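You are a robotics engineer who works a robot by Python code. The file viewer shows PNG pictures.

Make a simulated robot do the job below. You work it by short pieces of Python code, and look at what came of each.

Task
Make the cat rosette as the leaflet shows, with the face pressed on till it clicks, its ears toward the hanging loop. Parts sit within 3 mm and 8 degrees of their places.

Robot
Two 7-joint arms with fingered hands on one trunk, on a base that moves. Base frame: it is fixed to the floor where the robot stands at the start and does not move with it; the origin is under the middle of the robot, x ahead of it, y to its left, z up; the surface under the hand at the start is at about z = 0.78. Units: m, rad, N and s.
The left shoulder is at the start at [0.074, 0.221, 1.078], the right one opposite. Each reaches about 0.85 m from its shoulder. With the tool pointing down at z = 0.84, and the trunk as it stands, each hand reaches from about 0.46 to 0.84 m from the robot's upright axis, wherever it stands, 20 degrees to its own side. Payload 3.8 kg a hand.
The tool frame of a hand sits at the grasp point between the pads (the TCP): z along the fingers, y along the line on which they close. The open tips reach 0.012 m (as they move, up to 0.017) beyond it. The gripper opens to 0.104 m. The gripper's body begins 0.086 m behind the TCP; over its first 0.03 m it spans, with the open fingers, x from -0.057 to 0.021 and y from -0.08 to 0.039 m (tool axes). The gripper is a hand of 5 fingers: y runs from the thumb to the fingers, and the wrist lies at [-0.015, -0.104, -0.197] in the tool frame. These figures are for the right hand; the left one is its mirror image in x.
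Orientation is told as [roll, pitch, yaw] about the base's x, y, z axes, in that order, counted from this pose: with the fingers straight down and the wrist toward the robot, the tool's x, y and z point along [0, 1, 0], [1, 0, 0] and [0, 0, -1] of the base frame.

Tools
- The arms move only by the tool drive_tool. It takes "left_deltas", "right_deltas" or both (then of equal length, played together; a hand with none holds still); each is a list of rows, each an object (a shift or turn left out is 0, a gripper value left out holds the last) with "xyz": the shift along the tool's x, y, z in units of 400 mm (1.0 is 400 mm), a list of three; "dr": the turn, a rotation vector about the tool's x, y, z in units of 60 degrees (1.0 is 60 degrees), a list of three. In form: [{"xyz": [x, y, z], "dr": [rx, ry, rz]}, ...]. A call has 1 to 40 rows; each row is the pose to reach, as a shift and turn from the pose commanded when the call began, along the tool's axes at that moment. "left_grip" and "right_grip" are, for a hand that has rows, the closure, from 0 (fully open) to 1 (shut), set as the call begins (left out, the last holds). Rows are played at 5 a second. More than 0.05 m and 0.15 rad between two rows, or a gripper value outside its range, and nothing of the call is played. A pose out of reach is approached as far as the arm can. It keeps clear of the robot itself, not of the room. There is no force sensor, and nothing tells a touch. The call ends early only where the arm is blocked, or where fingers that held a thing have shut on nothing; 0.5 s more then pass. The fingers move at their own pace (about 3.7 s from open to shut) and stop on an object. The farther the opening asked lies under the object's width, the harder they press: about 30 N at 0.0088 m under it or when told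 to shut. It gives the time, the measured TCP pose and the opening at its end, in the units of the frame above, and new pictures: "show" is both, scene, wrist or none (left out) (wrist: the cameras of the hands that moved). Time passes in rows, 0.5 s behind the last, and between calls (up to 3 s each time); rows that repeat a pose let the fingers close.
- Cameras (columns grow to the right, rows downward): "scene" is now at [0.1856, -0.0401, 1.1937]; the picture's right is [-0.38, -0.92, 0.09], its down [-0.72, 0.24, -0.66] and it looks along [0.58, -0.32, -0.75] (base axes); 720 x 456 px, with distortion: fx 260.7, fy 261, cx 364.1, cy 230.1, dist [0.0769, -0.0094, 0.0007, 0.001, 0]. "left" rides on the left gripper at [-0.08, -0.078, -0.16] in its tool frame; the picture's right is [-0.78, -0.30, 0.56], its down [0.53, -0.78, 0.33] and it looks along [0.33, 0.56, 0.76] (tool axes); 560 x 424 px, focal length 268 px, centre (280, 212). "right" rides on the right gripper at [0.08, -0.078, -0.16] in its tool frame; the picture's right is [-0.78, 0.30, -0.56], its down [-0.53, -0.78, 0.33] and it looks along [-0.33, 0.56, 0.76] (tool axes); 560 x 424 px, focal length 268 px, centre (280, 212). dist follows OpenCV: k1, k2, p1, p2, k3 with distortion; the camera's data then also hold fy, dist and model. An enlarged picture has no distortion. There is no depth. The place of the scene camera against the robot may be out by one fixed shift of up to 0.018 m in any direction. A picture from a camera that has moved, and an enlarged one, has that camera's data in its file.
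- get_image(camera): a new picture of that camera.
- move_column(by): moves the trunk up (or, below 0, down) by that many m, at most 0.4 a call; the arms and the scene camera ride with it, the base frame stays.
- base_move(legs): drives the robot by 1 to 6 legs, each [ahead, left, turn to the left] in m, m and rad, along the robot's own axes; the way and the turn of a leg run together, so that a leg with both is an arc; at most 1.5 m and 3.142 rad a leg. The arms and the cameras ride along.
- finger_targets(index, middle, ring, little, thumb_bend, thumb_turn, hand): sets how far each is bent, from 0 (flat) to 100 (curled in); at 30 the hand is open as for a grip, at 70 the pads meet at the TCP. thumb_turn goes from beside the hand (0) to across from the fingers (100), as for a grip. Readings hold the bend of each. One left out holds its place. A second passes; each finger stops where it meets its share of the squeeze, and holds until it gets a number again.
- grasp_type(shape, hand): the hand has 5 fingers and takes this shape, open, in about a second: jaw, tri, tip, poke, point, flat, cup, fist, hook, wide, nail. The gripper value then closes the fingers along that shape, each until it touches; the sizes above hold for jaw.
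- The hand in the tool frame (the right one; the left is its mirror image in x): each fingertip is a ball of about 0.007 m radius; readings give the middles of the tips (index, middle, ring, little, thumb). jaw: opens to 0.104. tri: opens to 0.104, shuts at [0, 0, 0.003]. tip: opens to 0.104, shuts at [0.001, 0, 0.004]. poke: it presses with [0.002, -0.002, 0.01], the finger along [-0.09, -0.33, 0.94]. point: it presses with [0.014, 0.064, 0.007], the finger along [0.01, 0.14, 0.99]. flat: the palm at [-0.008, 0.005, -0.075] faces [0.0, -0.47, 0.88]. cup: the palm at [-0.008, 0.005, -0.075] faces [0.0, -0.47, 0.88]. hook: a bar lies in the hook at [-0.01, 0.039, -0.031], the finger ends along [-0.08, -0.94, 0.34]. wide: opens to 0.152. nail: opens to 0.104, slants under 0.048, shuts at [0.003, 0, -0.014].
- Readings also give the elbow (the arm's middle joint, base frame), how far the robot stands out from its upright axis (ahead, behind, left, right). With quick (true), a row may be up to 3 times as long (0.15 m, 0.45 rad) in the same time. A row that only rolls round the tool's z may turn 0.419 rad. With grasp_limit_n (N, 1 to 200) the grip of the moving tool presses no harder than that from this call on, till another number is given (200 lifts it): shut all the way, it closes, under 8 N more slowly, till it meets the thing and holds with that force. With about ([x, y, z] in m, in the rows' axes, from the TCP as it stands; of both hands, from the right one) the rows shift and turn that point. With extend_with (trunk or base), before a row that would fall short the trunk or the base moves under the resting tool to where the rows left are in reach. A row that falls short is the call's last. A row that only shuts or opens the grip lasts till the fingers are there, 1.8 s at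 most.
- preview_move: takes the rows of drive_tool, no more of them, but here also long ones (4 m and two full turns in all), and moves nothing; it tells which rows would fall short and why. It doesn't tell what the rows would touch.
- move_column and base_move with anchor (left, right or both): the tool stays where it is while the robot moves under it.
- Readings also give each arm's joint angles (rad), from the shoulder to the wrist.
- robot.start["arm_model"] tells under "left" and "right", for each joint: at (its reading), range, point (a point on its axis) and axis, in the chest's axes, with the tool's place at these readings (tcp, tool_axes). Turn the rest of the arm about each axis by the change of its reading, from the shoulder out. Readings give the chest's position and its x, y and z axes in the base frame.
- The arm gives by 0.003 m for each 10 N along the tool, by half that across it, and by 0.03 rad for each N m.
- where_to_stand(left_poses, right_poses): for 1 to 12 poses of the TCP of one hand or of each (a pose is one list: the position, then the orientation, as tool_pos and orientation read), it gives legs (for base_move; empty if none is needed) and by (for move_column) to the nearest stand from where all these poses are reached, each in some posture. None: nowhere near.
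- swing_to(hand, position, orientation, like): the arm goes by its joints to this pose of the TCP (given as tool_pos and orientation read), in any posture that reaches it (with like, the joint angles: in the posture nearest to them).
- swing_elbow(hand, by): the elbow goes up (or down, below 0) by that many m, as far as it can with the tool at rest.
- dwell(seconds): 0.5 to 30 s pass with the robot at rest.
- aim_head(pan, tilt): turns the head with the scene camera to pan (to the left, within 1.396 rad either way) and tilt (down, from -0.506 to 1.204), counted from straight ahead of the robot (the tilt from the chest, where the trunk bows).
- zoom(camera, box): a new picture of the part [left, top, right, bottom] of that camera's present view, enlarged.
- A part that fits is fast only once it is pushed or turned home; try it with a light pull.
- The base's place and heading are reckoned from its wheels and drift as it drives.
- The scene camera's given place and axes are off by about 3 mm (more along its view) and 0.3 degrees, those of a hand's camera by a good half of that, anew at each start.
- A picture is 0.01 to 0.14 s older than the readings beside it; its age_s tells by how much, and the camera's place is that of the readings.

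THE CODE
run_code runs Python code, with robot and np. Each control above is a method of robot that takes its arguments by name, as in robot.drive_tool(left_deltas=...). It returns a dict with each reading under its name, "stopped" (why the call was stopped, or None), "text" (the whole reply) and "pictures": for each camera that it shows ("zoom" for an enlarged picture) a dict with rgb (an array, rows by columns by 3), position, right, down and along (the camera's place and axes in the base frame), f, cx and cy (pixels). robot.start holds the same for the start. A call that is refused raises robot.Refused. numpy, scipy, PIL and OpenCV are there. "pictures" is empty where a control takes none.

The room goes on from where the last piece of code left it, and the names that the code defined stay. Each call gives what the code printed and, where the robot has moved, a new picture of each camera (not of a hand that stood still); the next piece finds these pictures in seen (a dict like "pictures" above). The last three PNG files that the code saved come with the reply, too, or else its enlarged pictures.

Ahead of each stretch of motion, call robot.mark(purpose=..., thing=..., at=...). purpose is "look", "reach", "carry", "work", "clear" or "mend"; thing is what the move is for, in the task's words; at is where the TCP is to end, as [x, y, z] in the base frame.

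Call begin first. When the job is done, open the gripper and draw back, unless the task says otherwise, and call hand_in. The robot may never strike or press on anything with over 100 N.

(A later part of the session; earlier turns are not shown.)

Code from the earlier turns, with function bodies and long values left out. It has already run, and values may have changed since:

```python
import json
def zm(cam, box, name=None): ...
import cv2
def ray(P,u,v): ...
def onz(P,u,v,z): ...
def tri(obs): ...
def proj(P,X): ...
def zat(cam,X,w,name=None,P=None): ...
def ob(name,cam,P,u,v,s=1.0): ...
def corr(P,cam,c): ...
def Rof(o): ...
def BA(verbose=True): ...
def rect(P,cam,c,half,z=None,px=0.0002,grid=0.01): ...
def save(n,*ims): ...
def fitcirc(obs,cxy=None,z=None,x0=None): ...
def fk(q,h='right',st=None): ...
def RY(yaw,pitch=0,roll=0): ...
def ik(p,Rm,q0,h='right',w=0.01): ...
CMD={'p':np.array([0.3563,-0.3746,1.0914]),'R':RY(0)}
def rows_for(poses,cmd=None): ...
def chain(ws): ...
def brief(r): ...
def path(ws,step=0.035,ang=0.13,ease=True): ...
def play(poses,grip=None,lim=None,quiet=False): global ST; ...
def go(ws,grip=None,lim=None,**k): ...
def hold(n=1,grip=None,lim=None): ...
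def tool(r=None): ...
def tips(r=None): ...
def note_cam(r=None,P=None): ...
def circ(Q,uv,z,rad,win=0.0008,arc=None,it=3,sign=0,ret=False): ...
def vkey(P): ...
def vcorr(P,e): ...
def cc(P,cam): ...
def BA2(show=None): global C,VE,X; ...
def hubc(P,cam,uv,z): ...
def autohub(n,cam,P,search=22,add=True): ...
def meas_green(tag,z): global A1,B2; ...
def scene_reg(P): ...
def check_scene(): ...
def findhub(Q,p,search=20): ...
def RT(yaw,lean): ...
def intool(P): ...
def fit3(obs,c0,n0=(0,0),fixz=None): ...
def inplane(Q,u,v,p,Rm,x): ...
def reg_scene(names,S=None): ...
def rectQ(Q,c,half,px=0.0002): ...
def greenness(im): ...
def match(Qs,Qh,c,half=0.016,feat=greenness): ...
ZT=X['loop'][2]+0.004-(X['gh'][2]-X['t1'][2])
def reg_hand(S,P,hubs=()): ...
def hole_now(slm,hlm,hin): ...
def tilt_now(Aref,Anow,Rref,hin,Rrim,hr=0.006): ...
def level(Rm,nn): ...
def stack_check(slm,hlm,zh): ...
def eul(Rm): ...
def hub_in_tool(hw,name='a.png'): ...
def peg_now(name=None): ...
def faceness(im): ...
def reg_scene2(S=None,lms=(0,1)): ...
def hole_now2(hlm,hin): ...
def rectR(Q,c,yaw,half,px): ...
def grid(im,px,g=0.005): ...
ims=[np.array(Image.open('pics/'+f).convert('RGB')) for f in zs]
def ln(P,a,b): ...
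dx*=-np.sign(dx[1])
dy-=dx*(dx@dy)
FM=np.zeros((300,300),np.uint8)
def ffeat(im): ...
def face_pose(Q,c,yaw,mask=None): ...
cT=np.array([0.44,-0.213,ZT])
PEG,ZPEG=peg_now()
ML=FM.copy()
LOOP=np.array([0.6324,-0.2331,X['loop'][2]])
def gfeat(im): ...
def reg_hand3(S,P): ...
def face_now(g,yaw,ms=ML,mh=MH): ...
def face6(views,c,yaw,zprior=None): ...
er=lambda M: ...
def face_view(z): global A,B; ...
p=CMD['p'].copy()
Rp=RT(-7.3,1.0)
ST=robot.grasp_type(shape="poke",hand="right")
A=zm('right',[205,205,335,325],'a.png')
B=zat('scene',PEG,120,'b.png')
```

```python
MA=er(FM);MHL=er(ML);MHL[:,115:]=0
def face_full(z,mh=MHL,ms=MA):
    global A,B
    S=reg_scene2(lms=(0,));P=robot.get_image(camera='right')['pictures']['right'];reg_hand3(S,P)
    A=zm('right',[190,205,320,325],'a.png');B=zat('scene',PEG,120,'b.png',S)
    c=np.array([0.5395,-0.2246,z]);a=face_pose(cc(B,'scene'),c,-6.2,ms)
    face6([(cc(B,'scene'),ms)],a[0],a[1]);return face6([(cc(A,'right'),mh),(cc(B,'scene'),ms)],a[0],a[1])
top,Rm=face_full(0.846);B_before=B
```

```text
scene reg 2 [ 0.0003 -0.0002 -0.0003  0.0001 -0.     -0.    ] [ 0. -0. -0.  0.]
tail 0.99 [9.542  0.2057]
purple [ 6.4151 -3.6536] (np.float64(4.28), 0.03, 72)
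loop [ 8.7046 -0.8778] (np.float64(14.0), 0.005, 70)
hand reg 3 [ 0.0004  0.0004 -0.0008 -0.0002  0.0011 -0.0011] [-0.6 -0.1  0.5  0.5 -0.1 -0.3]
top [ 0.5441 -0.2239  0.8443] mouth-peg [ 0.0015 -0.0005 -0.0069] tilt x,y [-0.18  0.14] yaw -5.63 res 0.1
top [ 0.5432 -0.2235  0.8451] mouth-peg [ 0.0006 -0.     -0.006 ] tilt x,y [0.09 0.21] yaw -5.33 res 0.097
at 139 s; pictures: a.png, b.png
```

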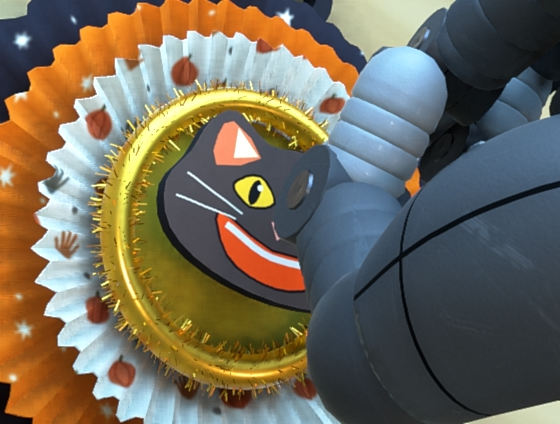

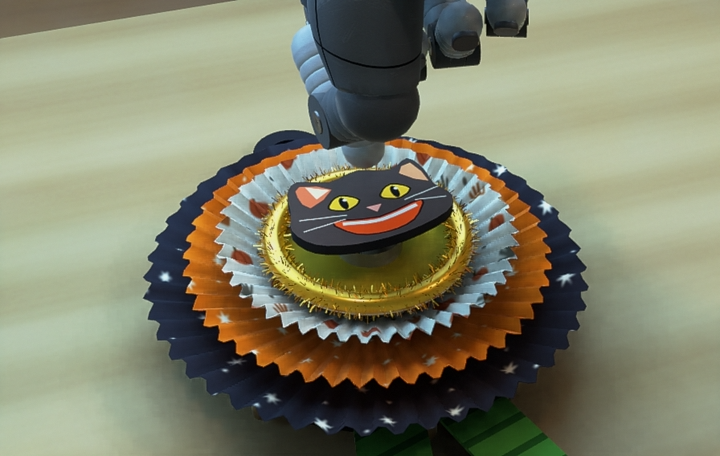

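```python
pq=PEG+[0.0002,0,0]-Rp@[0.001,0.0055,0.012]
robot.mark(purpose="work",thing="cat face",at=[float(pq[0]),float(pq[1]),0.855])
r=play([([pq[0],pq[1],z],Rp) for z in (0.865,0.861,0.859,0.857,0.855,0.853,0.851)])
B=zat('scene',PEG,120,'b.png');A=zm('right',[190,205,320,325],'a.png')
S=reg_scene2(lms=(0,));B=zat('scene',PEG,120,'b.png',S)
MM=MA.copy();MM[:165]=0
print(face_pose(cc(B,'scene'),[0.5395,-0.2246,0.8456],-5.5,MM),face_pose(cc(B_before,'scene'),[0.5395,-0.2246,0.8456],-5.5,MM))
```

```text
t 141.3 stop None pos [0.5365, -0.2244, 0.8539] ori [ 0.17 -1.38 -7.16] w 0.0 bend [71.0, 93.0, 95.0, 96.0, 100.0, 100.0]
 tips [[0.0024, -0.0012, 0.0029], [-0.0088, -0.0044, -0.0473], [-0.0251, -0.007, -0.0544], [-0.0365, -0.0094, -0.061], [0.0056, -0.0029, -0.0412]] 
 q [0.946, 0.988, -0.71, 2.122, 0.691, -1.491, 0.956] elbow [0.2117, -0.4526, 0.9601] chest [0.0331, -0.0001, 1.0882] base [0.0008, 0.0023, -0.004] cmd [ 0.537  -0.2237  0.851 ]
scene reg 2 [ 0.0003 -0.0001 -0.0002  0.0001 -0.     -0.0001] [ 0. -0. -0.  0.]
(array([ 0.5394, -0.2245,  0.8456]), np.float64(-4.837121258679501), 0.4220784902572632) (array([ 0.5396, -0.2245,  0.8456]), np.float64(-5.207431213249147), 0.09292709827423096)
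at 141 s; pictures: scene, right, a.png, b.png
```

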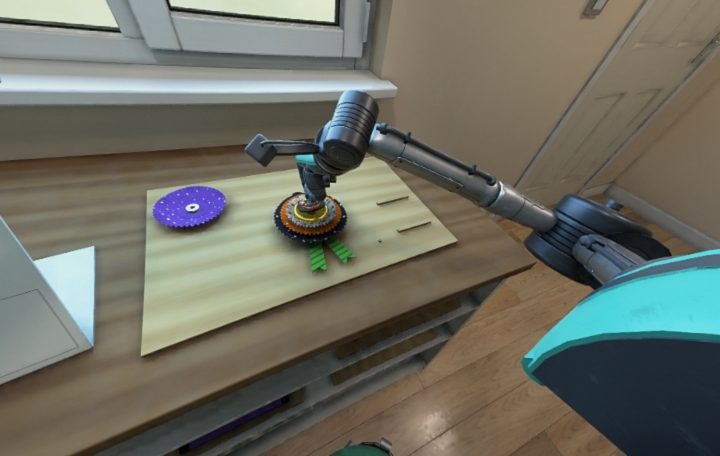

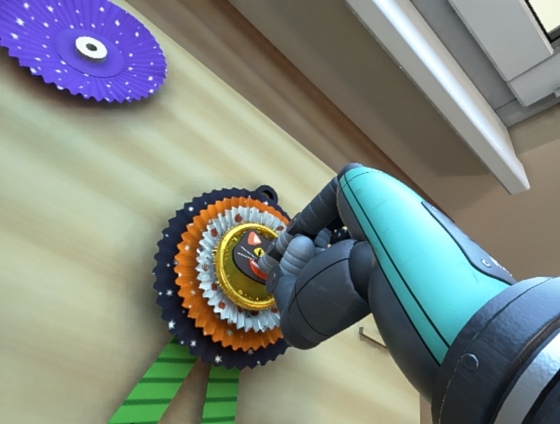

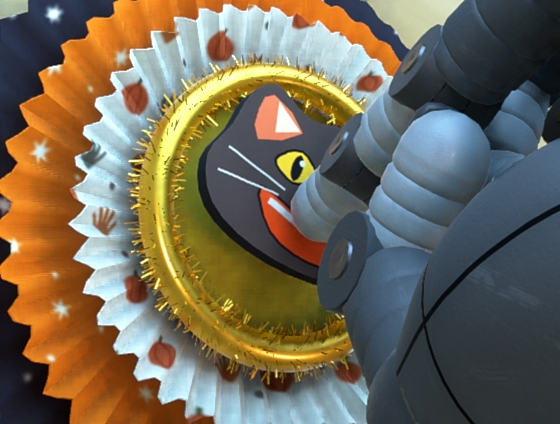

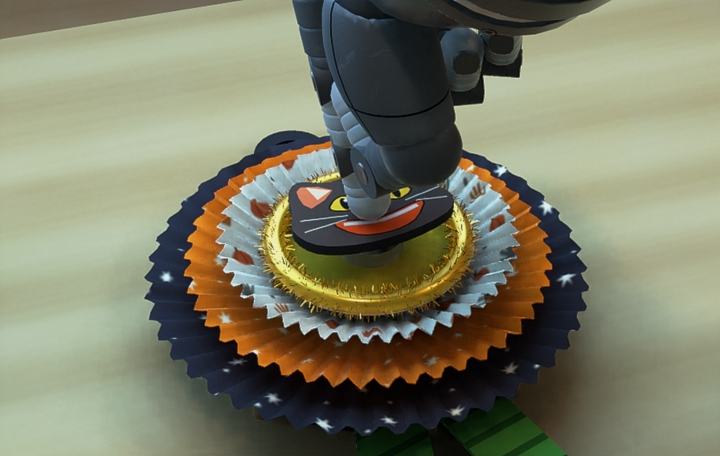

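```python
p=CMD['p'].copy()
pq=PEG+[0.0002,0,0]-Rp@[0.0022,-0.0016,0.010]
r=play([([p[0],p[1],0.857],Rp),([pq[0]-0.002,pq[1],0.8595],Rp)]+[([pq[0],pq[1],z],Rp) for z in (0.858,0.855,0.852,0.849,0.846)])
S=reg_scene2(lms=(0,));B=zat('scene',PEG,120,'b.png',S);A=zm('right',[190,205,320,325],'a.png')
MM=MA.copy();MM[:,105:215]=0;MM[:125,150:]=0
print(tips()[0],face_pose(cc(B,'scene'),[0.5395,-0.2246,0.8456],-5.5,MM),face_pose(cc(B_before,'scene'),[0.5395,-0.2246,0.8456],-5.5,MM))
```

```text
t 143.2 stop None pos [0.5455, -0.2262, 0.8549] ori [ 0.23 -1.89 -7.39] w 0.0 bend [72.0, 93.0, 95.0, 96.0, 100.0, 100.0]
 tips [[0.0029, -0.0019, 0.0024], [-0.0088, -0.0044, -0.0473], [-0.0251, -0.007, -0.0544], [-0.0365, -0.0094, -0.061], [0.0056, -0.0029, -0.0412]] 
 q [0.967, 0.984, -0.733, 2.091, 0.688, -1.466, 0.951] elbow [0.209, -0.4534, 0.9661] chest [0.0331, 0.0, 1.0873] base [0.0008, 0.0023, -0.004] cmd [ 0.5439 -0.2258  0.846 ]
scene reg 2 [ 0.0003 -0.0002 -0.0005 -0.0001 -0.      0.0001] [-0.  -0.1  0.   0.1]
[ 0.5441 -0.2231  0.8525] (array([ 0.5395, -0.2244,  0.8456]), np.float64(-5.292113870521168), 0.135928213596344) (array([ 0.5396, -0.2246,  0.8456]), np.float64(-5.426983731901861), 0.11721792817115784)
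at 143 s; pictures: scene, right, b.png, a.png
```

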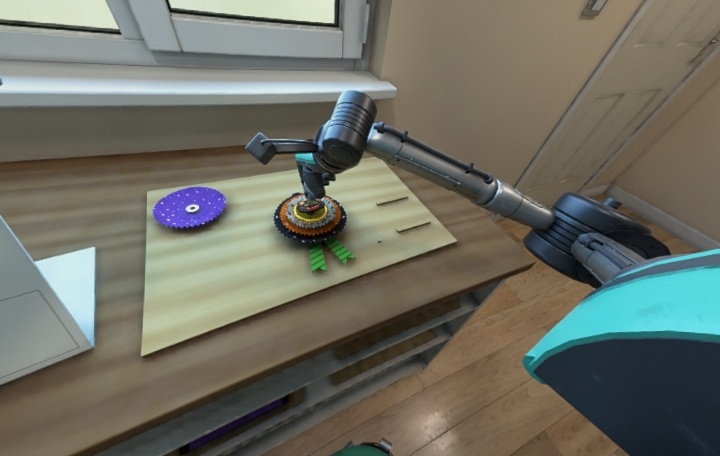

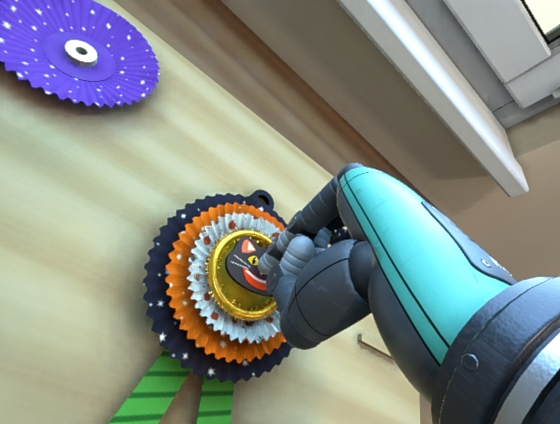

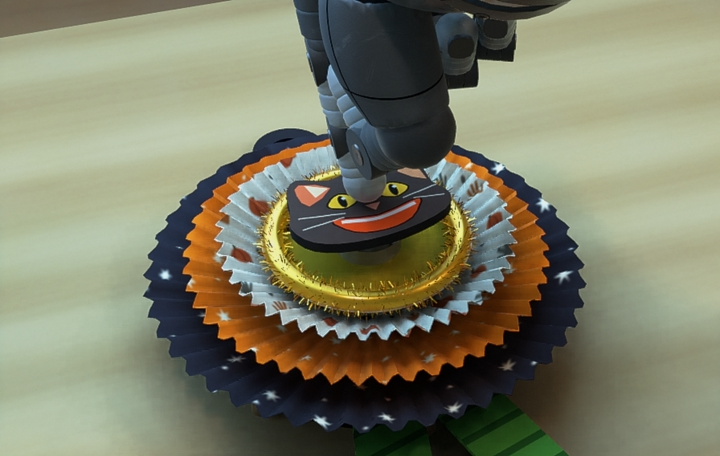

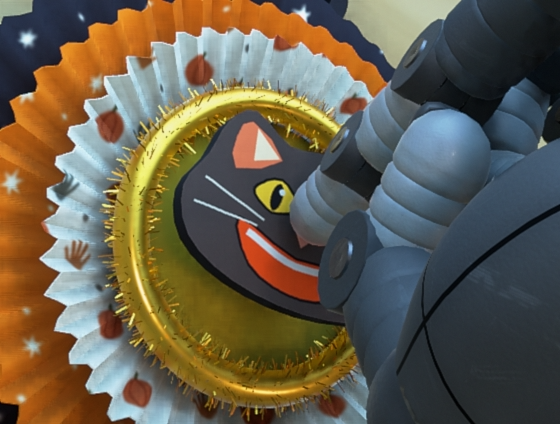

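```python
im=ims[7];crop=cv2.resize(im[125:265,275:415],None,fx=7,fy=7,interpolation=cv2.INTER_CUBIC)
J=json.load(open('pics/013_zoom.json'));PL2={k:(np.array(v) if isinstance(v,list) else v) for k,v in J.items()}
o,d=ray(PL2,344,198);c=o+0.6*d
n=1000;sc=0.00007;a=(np.arange(n)-n/2)*sc;uu,vv=np.meshgrid(a,-a)
uv=proj(PL2,(c+uu[...,None]*dx+vv[...,None]*dy).reshape(-1,3)).reshape(n,n,2).astype(np.float32)
LF=np.clip(255*(cv2.remap(im,uv[...,0],uv[...,1],cv2.INTER_CUBIC)/170.)**0.7,0,255).astype(np.uint8);save('a.png',LF)
robot.mark(purpose="clear",thing="cat face",at=[0.5425,-0.2258,0.868])
r=play([([0.5439,-0.2258,0.853],Rp),([0.5435,-0.2258,0.861],Rp),([0.5422,-0.2258,0.868],Rp)])
```

```text
t 144.3 stop None pos [0.5414, -0.2257, 0.866] ori [-0.06 -1.26 -7.33] w 0.0 bend [71.0, 93.0, 95.0, 96.0, 100.0, 100.0]
 tips [[0.0018, 0.0019, 0.0037], [-0.0088, -0.0044, -0.0473], [-0.0251, -0.007, -0.0544], [-0.0365, -0.0094, -0.061], [0.0056, -0.0029, -0.0412]] 
 q [0.993, 0.979, -0.719, 2.103, 0.719, -1.513, 0.941] elbow [0.2127, -0.453, 0.968] chest [0.0346, -0.0013, 1.0884] base [0.0008, 0.0023, -0.004] cmd [ 0.5422 -0.2258  0.868 ]
at 144 s; pictures: scene, right, a.png
```

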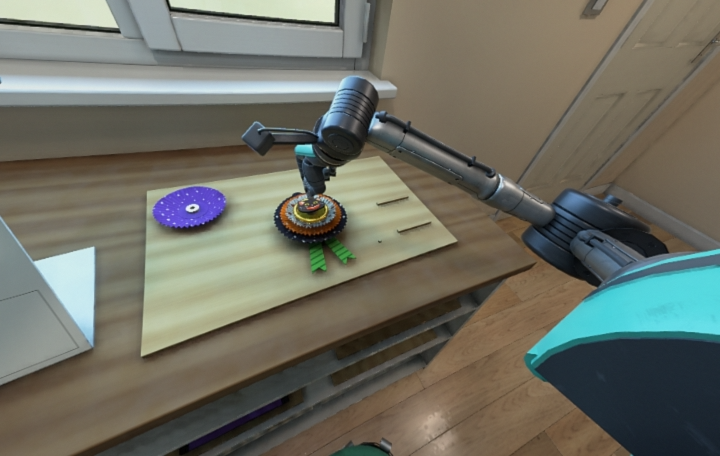

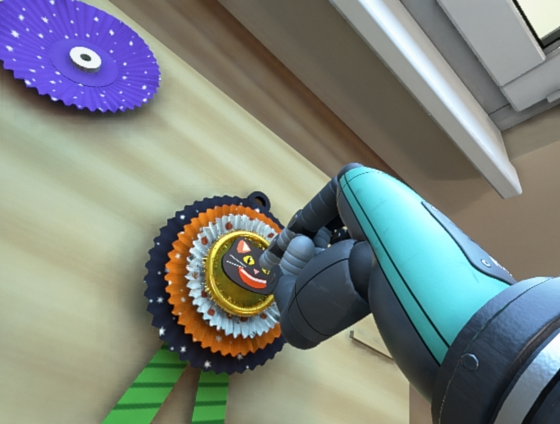

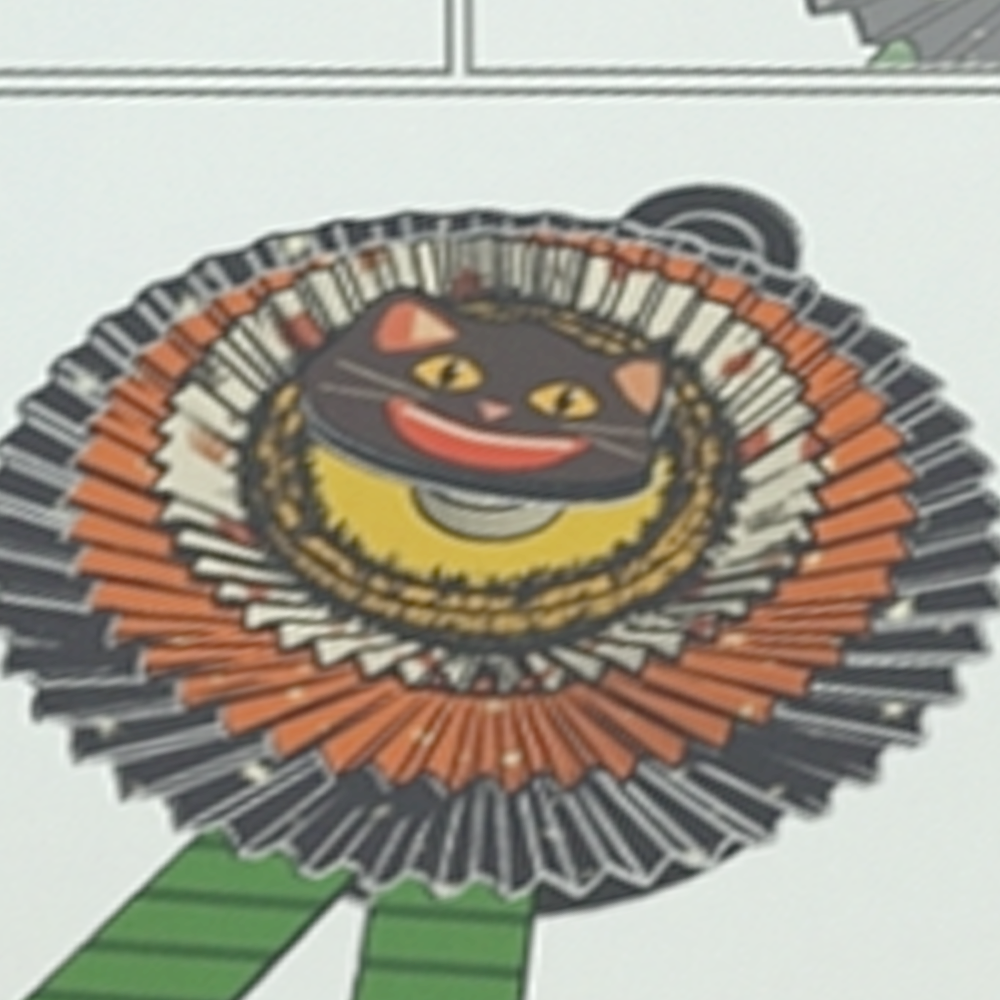

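```python
robot.mark(purpose="reach",thing="cat face",at=[0.5418,-0.2258,0.8476])
ST=robot.grasp_type(shape="tri",hand="right")
Rp=RT(-6.3,1.0)
r=play([([0.5418,-0.2258,z],Rp) for z in (0.867,0.866,0.865,0.863,0.861,0.859,0.857,0.855,0.853)],grip=0.60)
r=play([([0.5418,-0.2258,z],Rp) for z in (0.850,0.848)])
A=zm('right',[205,205,335,325],'a.png');B=zat('scene',PEG,120,'b.png')
```

```text
t 147.4 stop None pos [0.5408, -0.2257, 0.8528] ori [ 0.   -1.09 -6.42] w 0.0415 bend [54.0, 54.0, 95.0, 96.0, 54.0, 100.0]
 tips [[0.009, 0.0282, 0.0041], [-0.0083, 0.0273, 0.0043], [-0.0244, -0.0072, -0.056], [-0.0362, -0.0083, -0.0616], [0.0002, -0.0295, 0.0029]] 
 q [0.96, 0.99, -0.724, 2.101, 0.705, -1.471, 0.934] elbow [0.2109, -0.4543, 0.9655] chest [0.0346, -0.0012, 1.0884] base [0.0008, 0.0023, -0.004] cmd [ 0.5418 -0.2258  0.853 ]
t 148.0 stop None pos [0.5392, -0.226, 0.848] ori [ 0.   -1.09 -6.42] w 0.0419 bend [54.0, 54.0, 95.0, 96.0, 54.0, 100.0]
 tips [[0.009, 0.0282, 0.0041], [-0.0083, 0.0273, 0.0043], [-0.0244, -0.0072, -0.056], [-0.0362, -0.0083, -0.0616], [0.0002, -0.0295, 0.0029]] 
 q [0.948, 0.993, -0.73, 2.101, 0.695, -1.457, 0.939] elbow [0.2045, -0.4549, 0.9626] chest [0.0346, -0.0012, 1.0884] base [0.0008, 0.0023, -0.004] cmd [ 0.5418 -0.2258  0.848 ]
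at 148 s; pictures: scene, right, a.png, b.png
```

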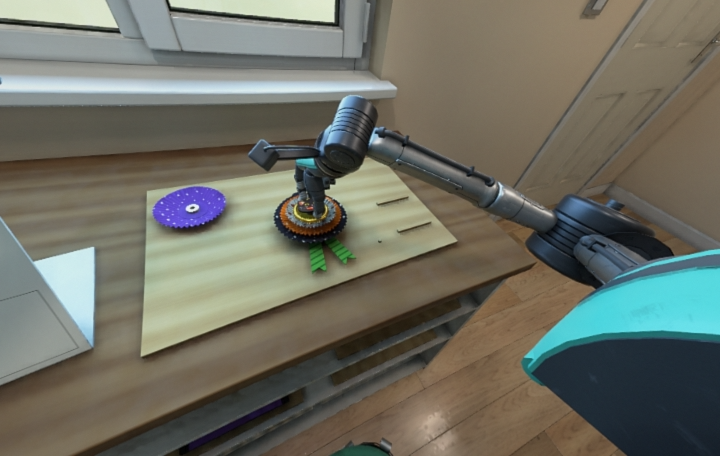

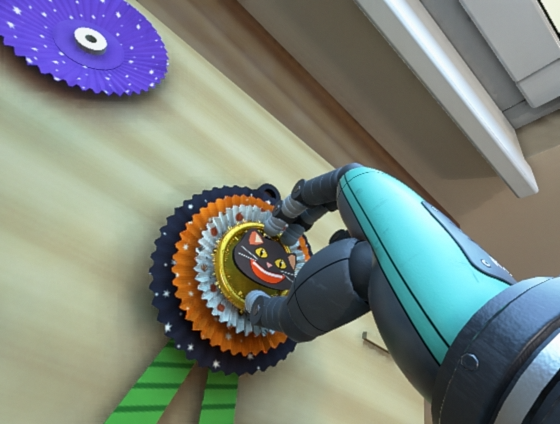

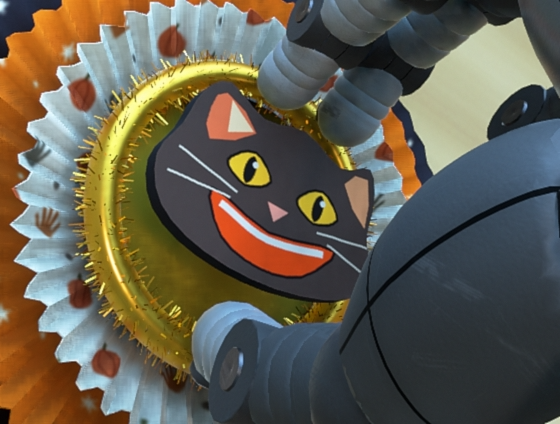

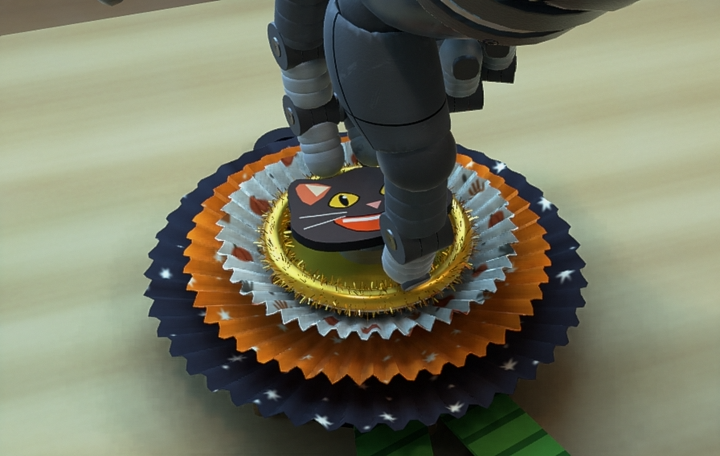

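```python
robot.mark(purpose="work",thing="cat face",at=[0.5418,-0.2256,0.851])
r=play([([0.5418,-0.2256,0.8474],Rp)],grip=0.85,lim=7)
def snap():
    S=reg_scene2(lms=(0,));return cc(zm('scene',[255,185,385,275]),'scene'),zm('right',[140,175,330,400])
Q0,H0=snap()
r=play([([0.5418,-0.2256,z],Rp) for z in (0.8485,0.850,0.8512)])
Q1,H1=snap()
for n,c in(('face',[0.544,-0.207,0.8456]),('white',[0.51,-0.195,0.829]),('black',[0.482,-0.20,0.813]),('tail',[0.427,-0.184,ZT]),('loop',[0.634,-0.222,0.797]),('stub',[0.4354,-0.327,0.794])):
    c=np.array(c);uv=proj(Q0,c)[0];u,v=np.int32(np.round(uv));g0=Q0['rgb'].astype(np.float32).mean(2);g1=Q1['rgb'].astype(np.float32).mean(2)
    m=cv2.matchTemplate(g1[v-24:v+25,u-24:u+25],g0[v-12:v+13,u-12:u+13],cv2.TM_CCOEFF_NORMED);i,j=np.unravel_index(m.argmax(),m.shape)
    d=np.array([j-12,i-12])-(proj(Q1,c)[0]-uv);dz=proj(Q0,c+[0,0,0.001])[0]-uv;print(n,'shift px',d.round(1),'rise mm',round(d@dz/(dz@dz),1),round(float(m.max()),2))
save('a.png',Q0['rgb'],Q1['rgb']);save('b.png',H0['rgb'],H1['rgb'])
```

```text
t 149.1 stop None pos [0.5406, -0.2258, 0.8456] ori [ 0.   -1.09 -6.42] w 0.0295 bend [59.0, 60.0, 98.0, 99.0, 58.0, 100.0]
 tips [[0.0091, 0.0207, 0.0036], [-0.0095, 0.0203, 0.0035], [-0.0248, -0.0079, -0.0602], [-0.0359, -0.0068, -0.0667], [-0.0002, -0.0222, 0.0024]] 
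 q [0.946, 0.993, -0.73, 2.1, 0.693, -1.456, 0.939] elbow [0.2073, -0.4582, 0.9607] chest [0.0347, -0.0013, 1.0884] base [0.0008, 0.0023, -0.004] cmd [ 0.5418 -0.2256  0.8474]
scene reg 2 [ 0.0003 -0.0001 -0.0004  0.     -0.     -0.    ] [ 0.  -0.  -0.   0.1]
t 150.1 stop None pos [0.5421, -0.2256, 0.8515] ori [ 0.06 -1.09 -6.42] w 0.0275 bend [60.0, 60.0, 100.0, 100.0, 59.0, 100.0]
 tips [[0.0085, 0.0201, 0.0047], [-0.009, 0.0199, 0.0043], [-0.025, -0.0055, -0.065], [-0.0372, -0.0066, -0.0701], [0.0006, -0.0212, 0.0026]] 
 q [0.955, 0.99, -0.726, 2.101, 0.7, -1.468, 0.935] elbow [0.21, -0.4531, 0.9626] chest [0.0347, -0.0013, 1.0884] base [0.0008, 0.0023, -0.004] cmd [ 0.5418 -0.2256  0.8512]
scene reg 2 [ 0.0003 -0.0001 -0.0003  0.0001 -0.     -0.0001] [ 0. -0. -0.  0.]
face shift px [-1.1 -6. ] rise mm 3.1 0.95
white shift px [-0.1 -5. ] rise mm 2.7 0.98
black shift px [ 0.9 -5. ] rise mm 2.8 0.98
tail shift px [ 1.9 -4. ] rise mm 2.4 0.99
loop shift px [-2.1 -8. ] rise mm 4.7 0.96
stub shift px [-0.1 -0. ] rise mm -0.0 1.0
at 150 s; pictures: scene, right, a.png, b.png
```

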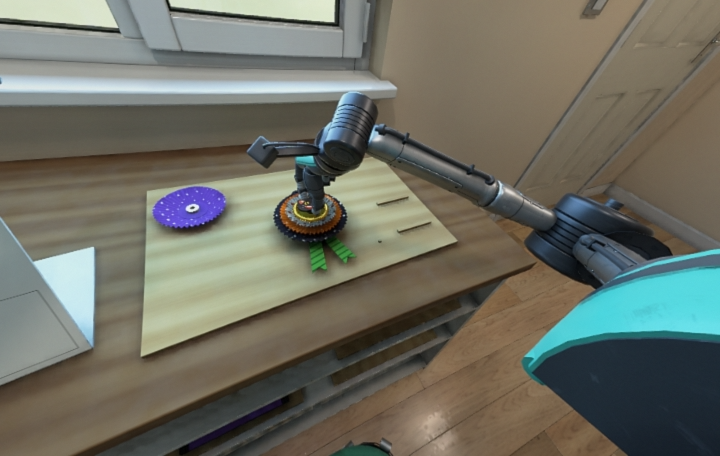

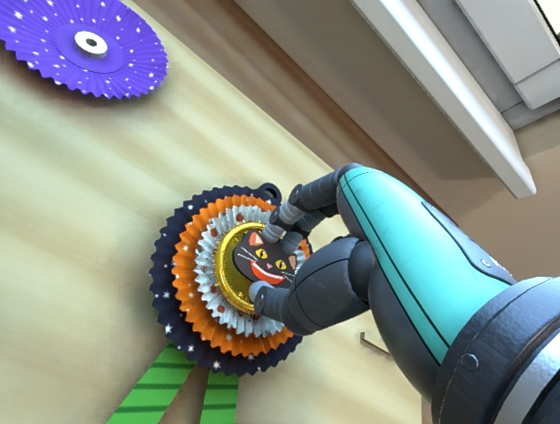

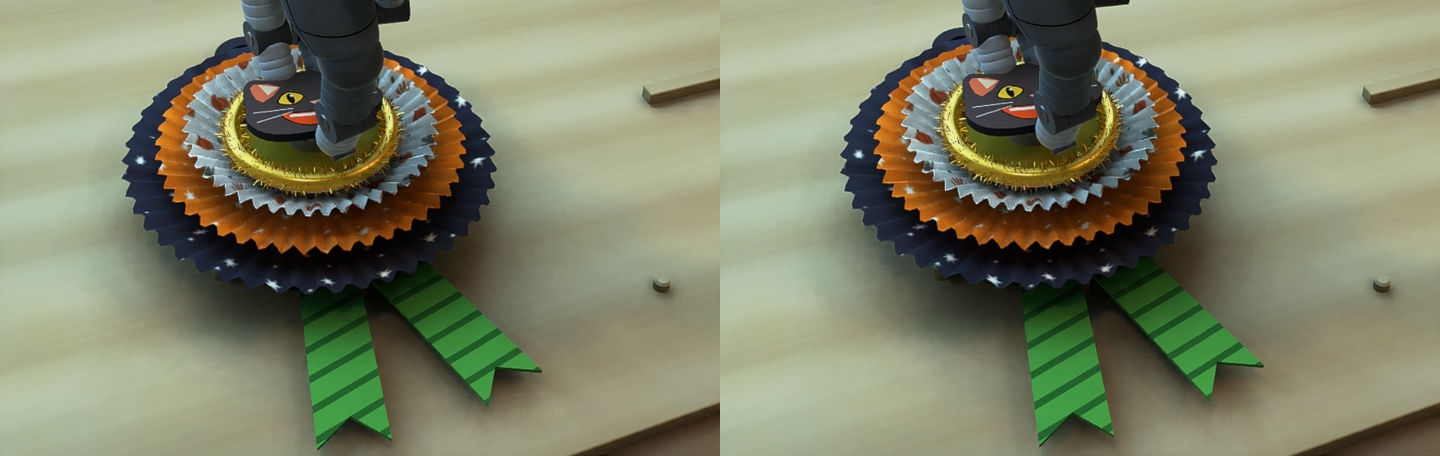

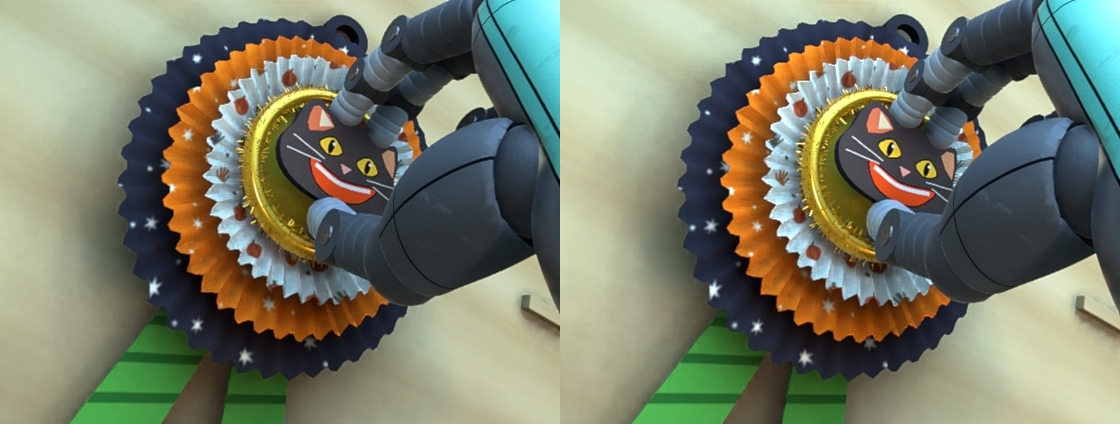

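```python
robot.mark(purpose="carry",thing="cat rosette",at=[0.5418,-0.2256,0.8472])
r=play([([0.5418,-0.2256,z],Rp) for z in (0.8495,0.848,0.8472)],quiet=True)
robot.mark(purpose="clear",thing="cat rosette",at=[0.47,-0.33,0.98])
r=play([([0.5418,-0.2256,0.8478],Rp)],grip=0.60,quiet=True)
ps=[([0.5418,-0.2256,0.858],Rp)];r=play(ps,quiet=True)
r=go([([0.535,-0.235,0.90],Rp),([0.47,-0.33,0.98],RY(0))],grip=0.0,step=0.035)
S=reg_scene2(lms=(0,));P=robot.get_image(camera='right')['pictures']['right']
B=zm('scene',[250,180,390,278],'b.png');A=zat('right',PEG-[0.02,0,0.02],190,'a.png',P)
Qs=cc(zat('scene',PEG,120,None,S),'scene')
a=face_pose(Qs,[0.5395,-0.2246,0.8456],-5.5,MA);top,Rm=face6([(Qs,MA)],a[0],a[1])
l=circ(Qs,proj(Qs,LOOP)[0],LOOP[2],0.0139,win=0.002,arc=(-90,70),sign=1);lp=onz(Qs,*l[0],LOOP[2]);s0=a[0]+[0.0031,0.0013,0];print('face',a,'loop',l[1:],lp,np.degrees(np.arctan2(*(lp-s0)[1::-1])))
Qh=cc(A,'right');a=face_pose(Qh,[0.5395,-0.2246,0.8456],-5.5,MA);l=circ(Qh,proj(Qh,LOOP)[0],LOOP[2],0.0139,win=0.002,arc=(-70,60),sign=1);lp=onz(Qh,*l[0],LOOP[2]);s0=a[0]+[0.0031,0.0013,0];print('hand cam: face',a,'loop',l[1:],np.degrees(np.arctan2(*(lp-s0)[1::-1])))
gm=greenness(rectQ(cc(B,'scene'),cT,0.07))>0.5;ii,jj=np.nonzero(gm);xx=cT[0]-(ii-350)*0.0002-PEG[0];yy=cT[1]-(jj-350)*0.0002-PEG[1];ok=np.hypot(xx,yy)>0.103;print('tails',np.degrees(np.arctan2(-yy[ok],-xx[ok])).mean())
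```

```text
t 156.1 stop None pos [0.4691, -0.3294, 0.9815] ori [-0.23 -0.11  0.17] w 0.0978 bend [31.0, 30.0, 95.0, 96.0, 34.0, 98.0]
 tips [[0.0093, 0.057, 0.0038], [-0.0079, 0.0591, 0.0038], [-0.0248, -0.0071, -0.0545], [-0.0356, -0.0081, -0.0613], [0.0001, -0.0604, 0.0016]] 
 q [0.932, 1.609, -0.396, 2.217, 1.396, -1.283, 0.658] elbow [0.0953, -0.513, 1.096] chest [0.0345, -0.001, 1.0881] base [0.0008, 0.0023, -0.004] cmd [ 0.47 -0.33  0.98]
scene reg 2 [ 0.0004 -0.0001 -0.0002  0.0001  0.     -0.0001] [ 0. -0. -0.  0.]
top [ 0.5442 -0.2238  0.8442] mouth-peg [ 0.0016 -0.0004 -0.007 ] tilt x,y [-0.07 -0.02] yaw -5.27 res 0.032
face (array([ 0.5396, -0.2244,  0.8456]), np.float64(-5.204467093245516), 0.03358179330825806) loop (np.float64(13.93), 0.005, 64) [ 0.632  -0.2328  0.7968] -6.188372875756111
hand cam: face (array([ 0.5404, -0.2261,  0.8456]), np.float64(-5.21793451937668), 0.031852543354034424) loop (np.float64(13.8), 0.005, 72) -6.030950721512587
tails -5.197729276181318
at 157 s; pictures: scene, right, b.png, a.png
```

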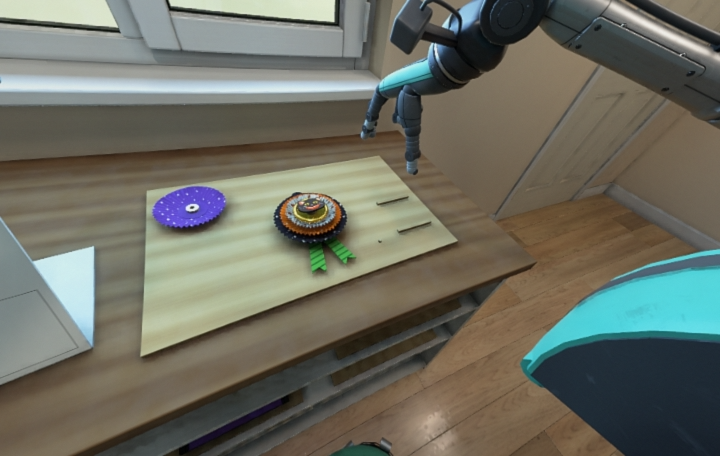

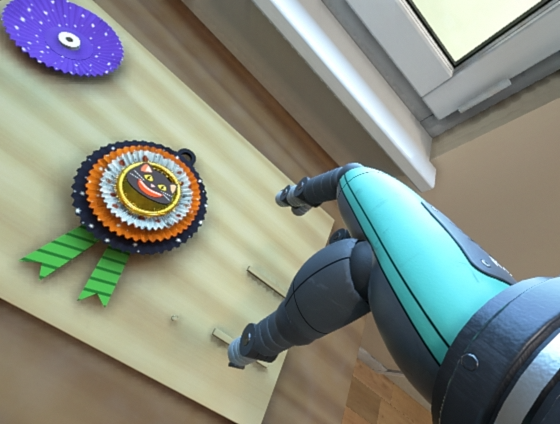

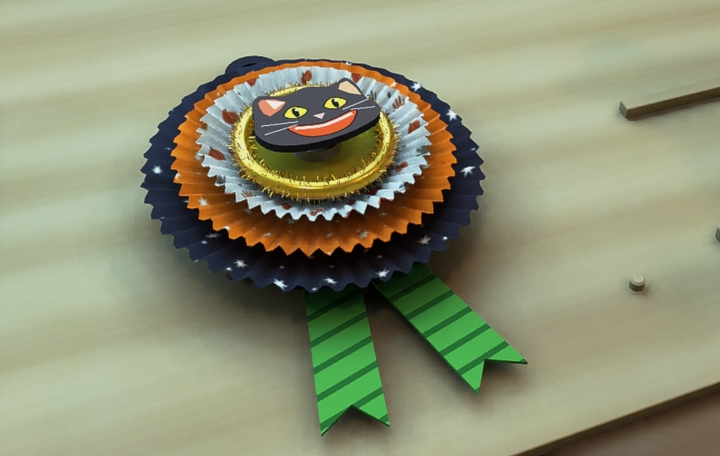

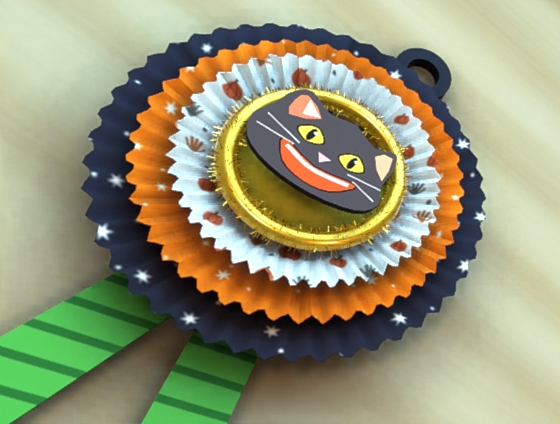

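Request:
hand_in()

```text
Handed in.
```

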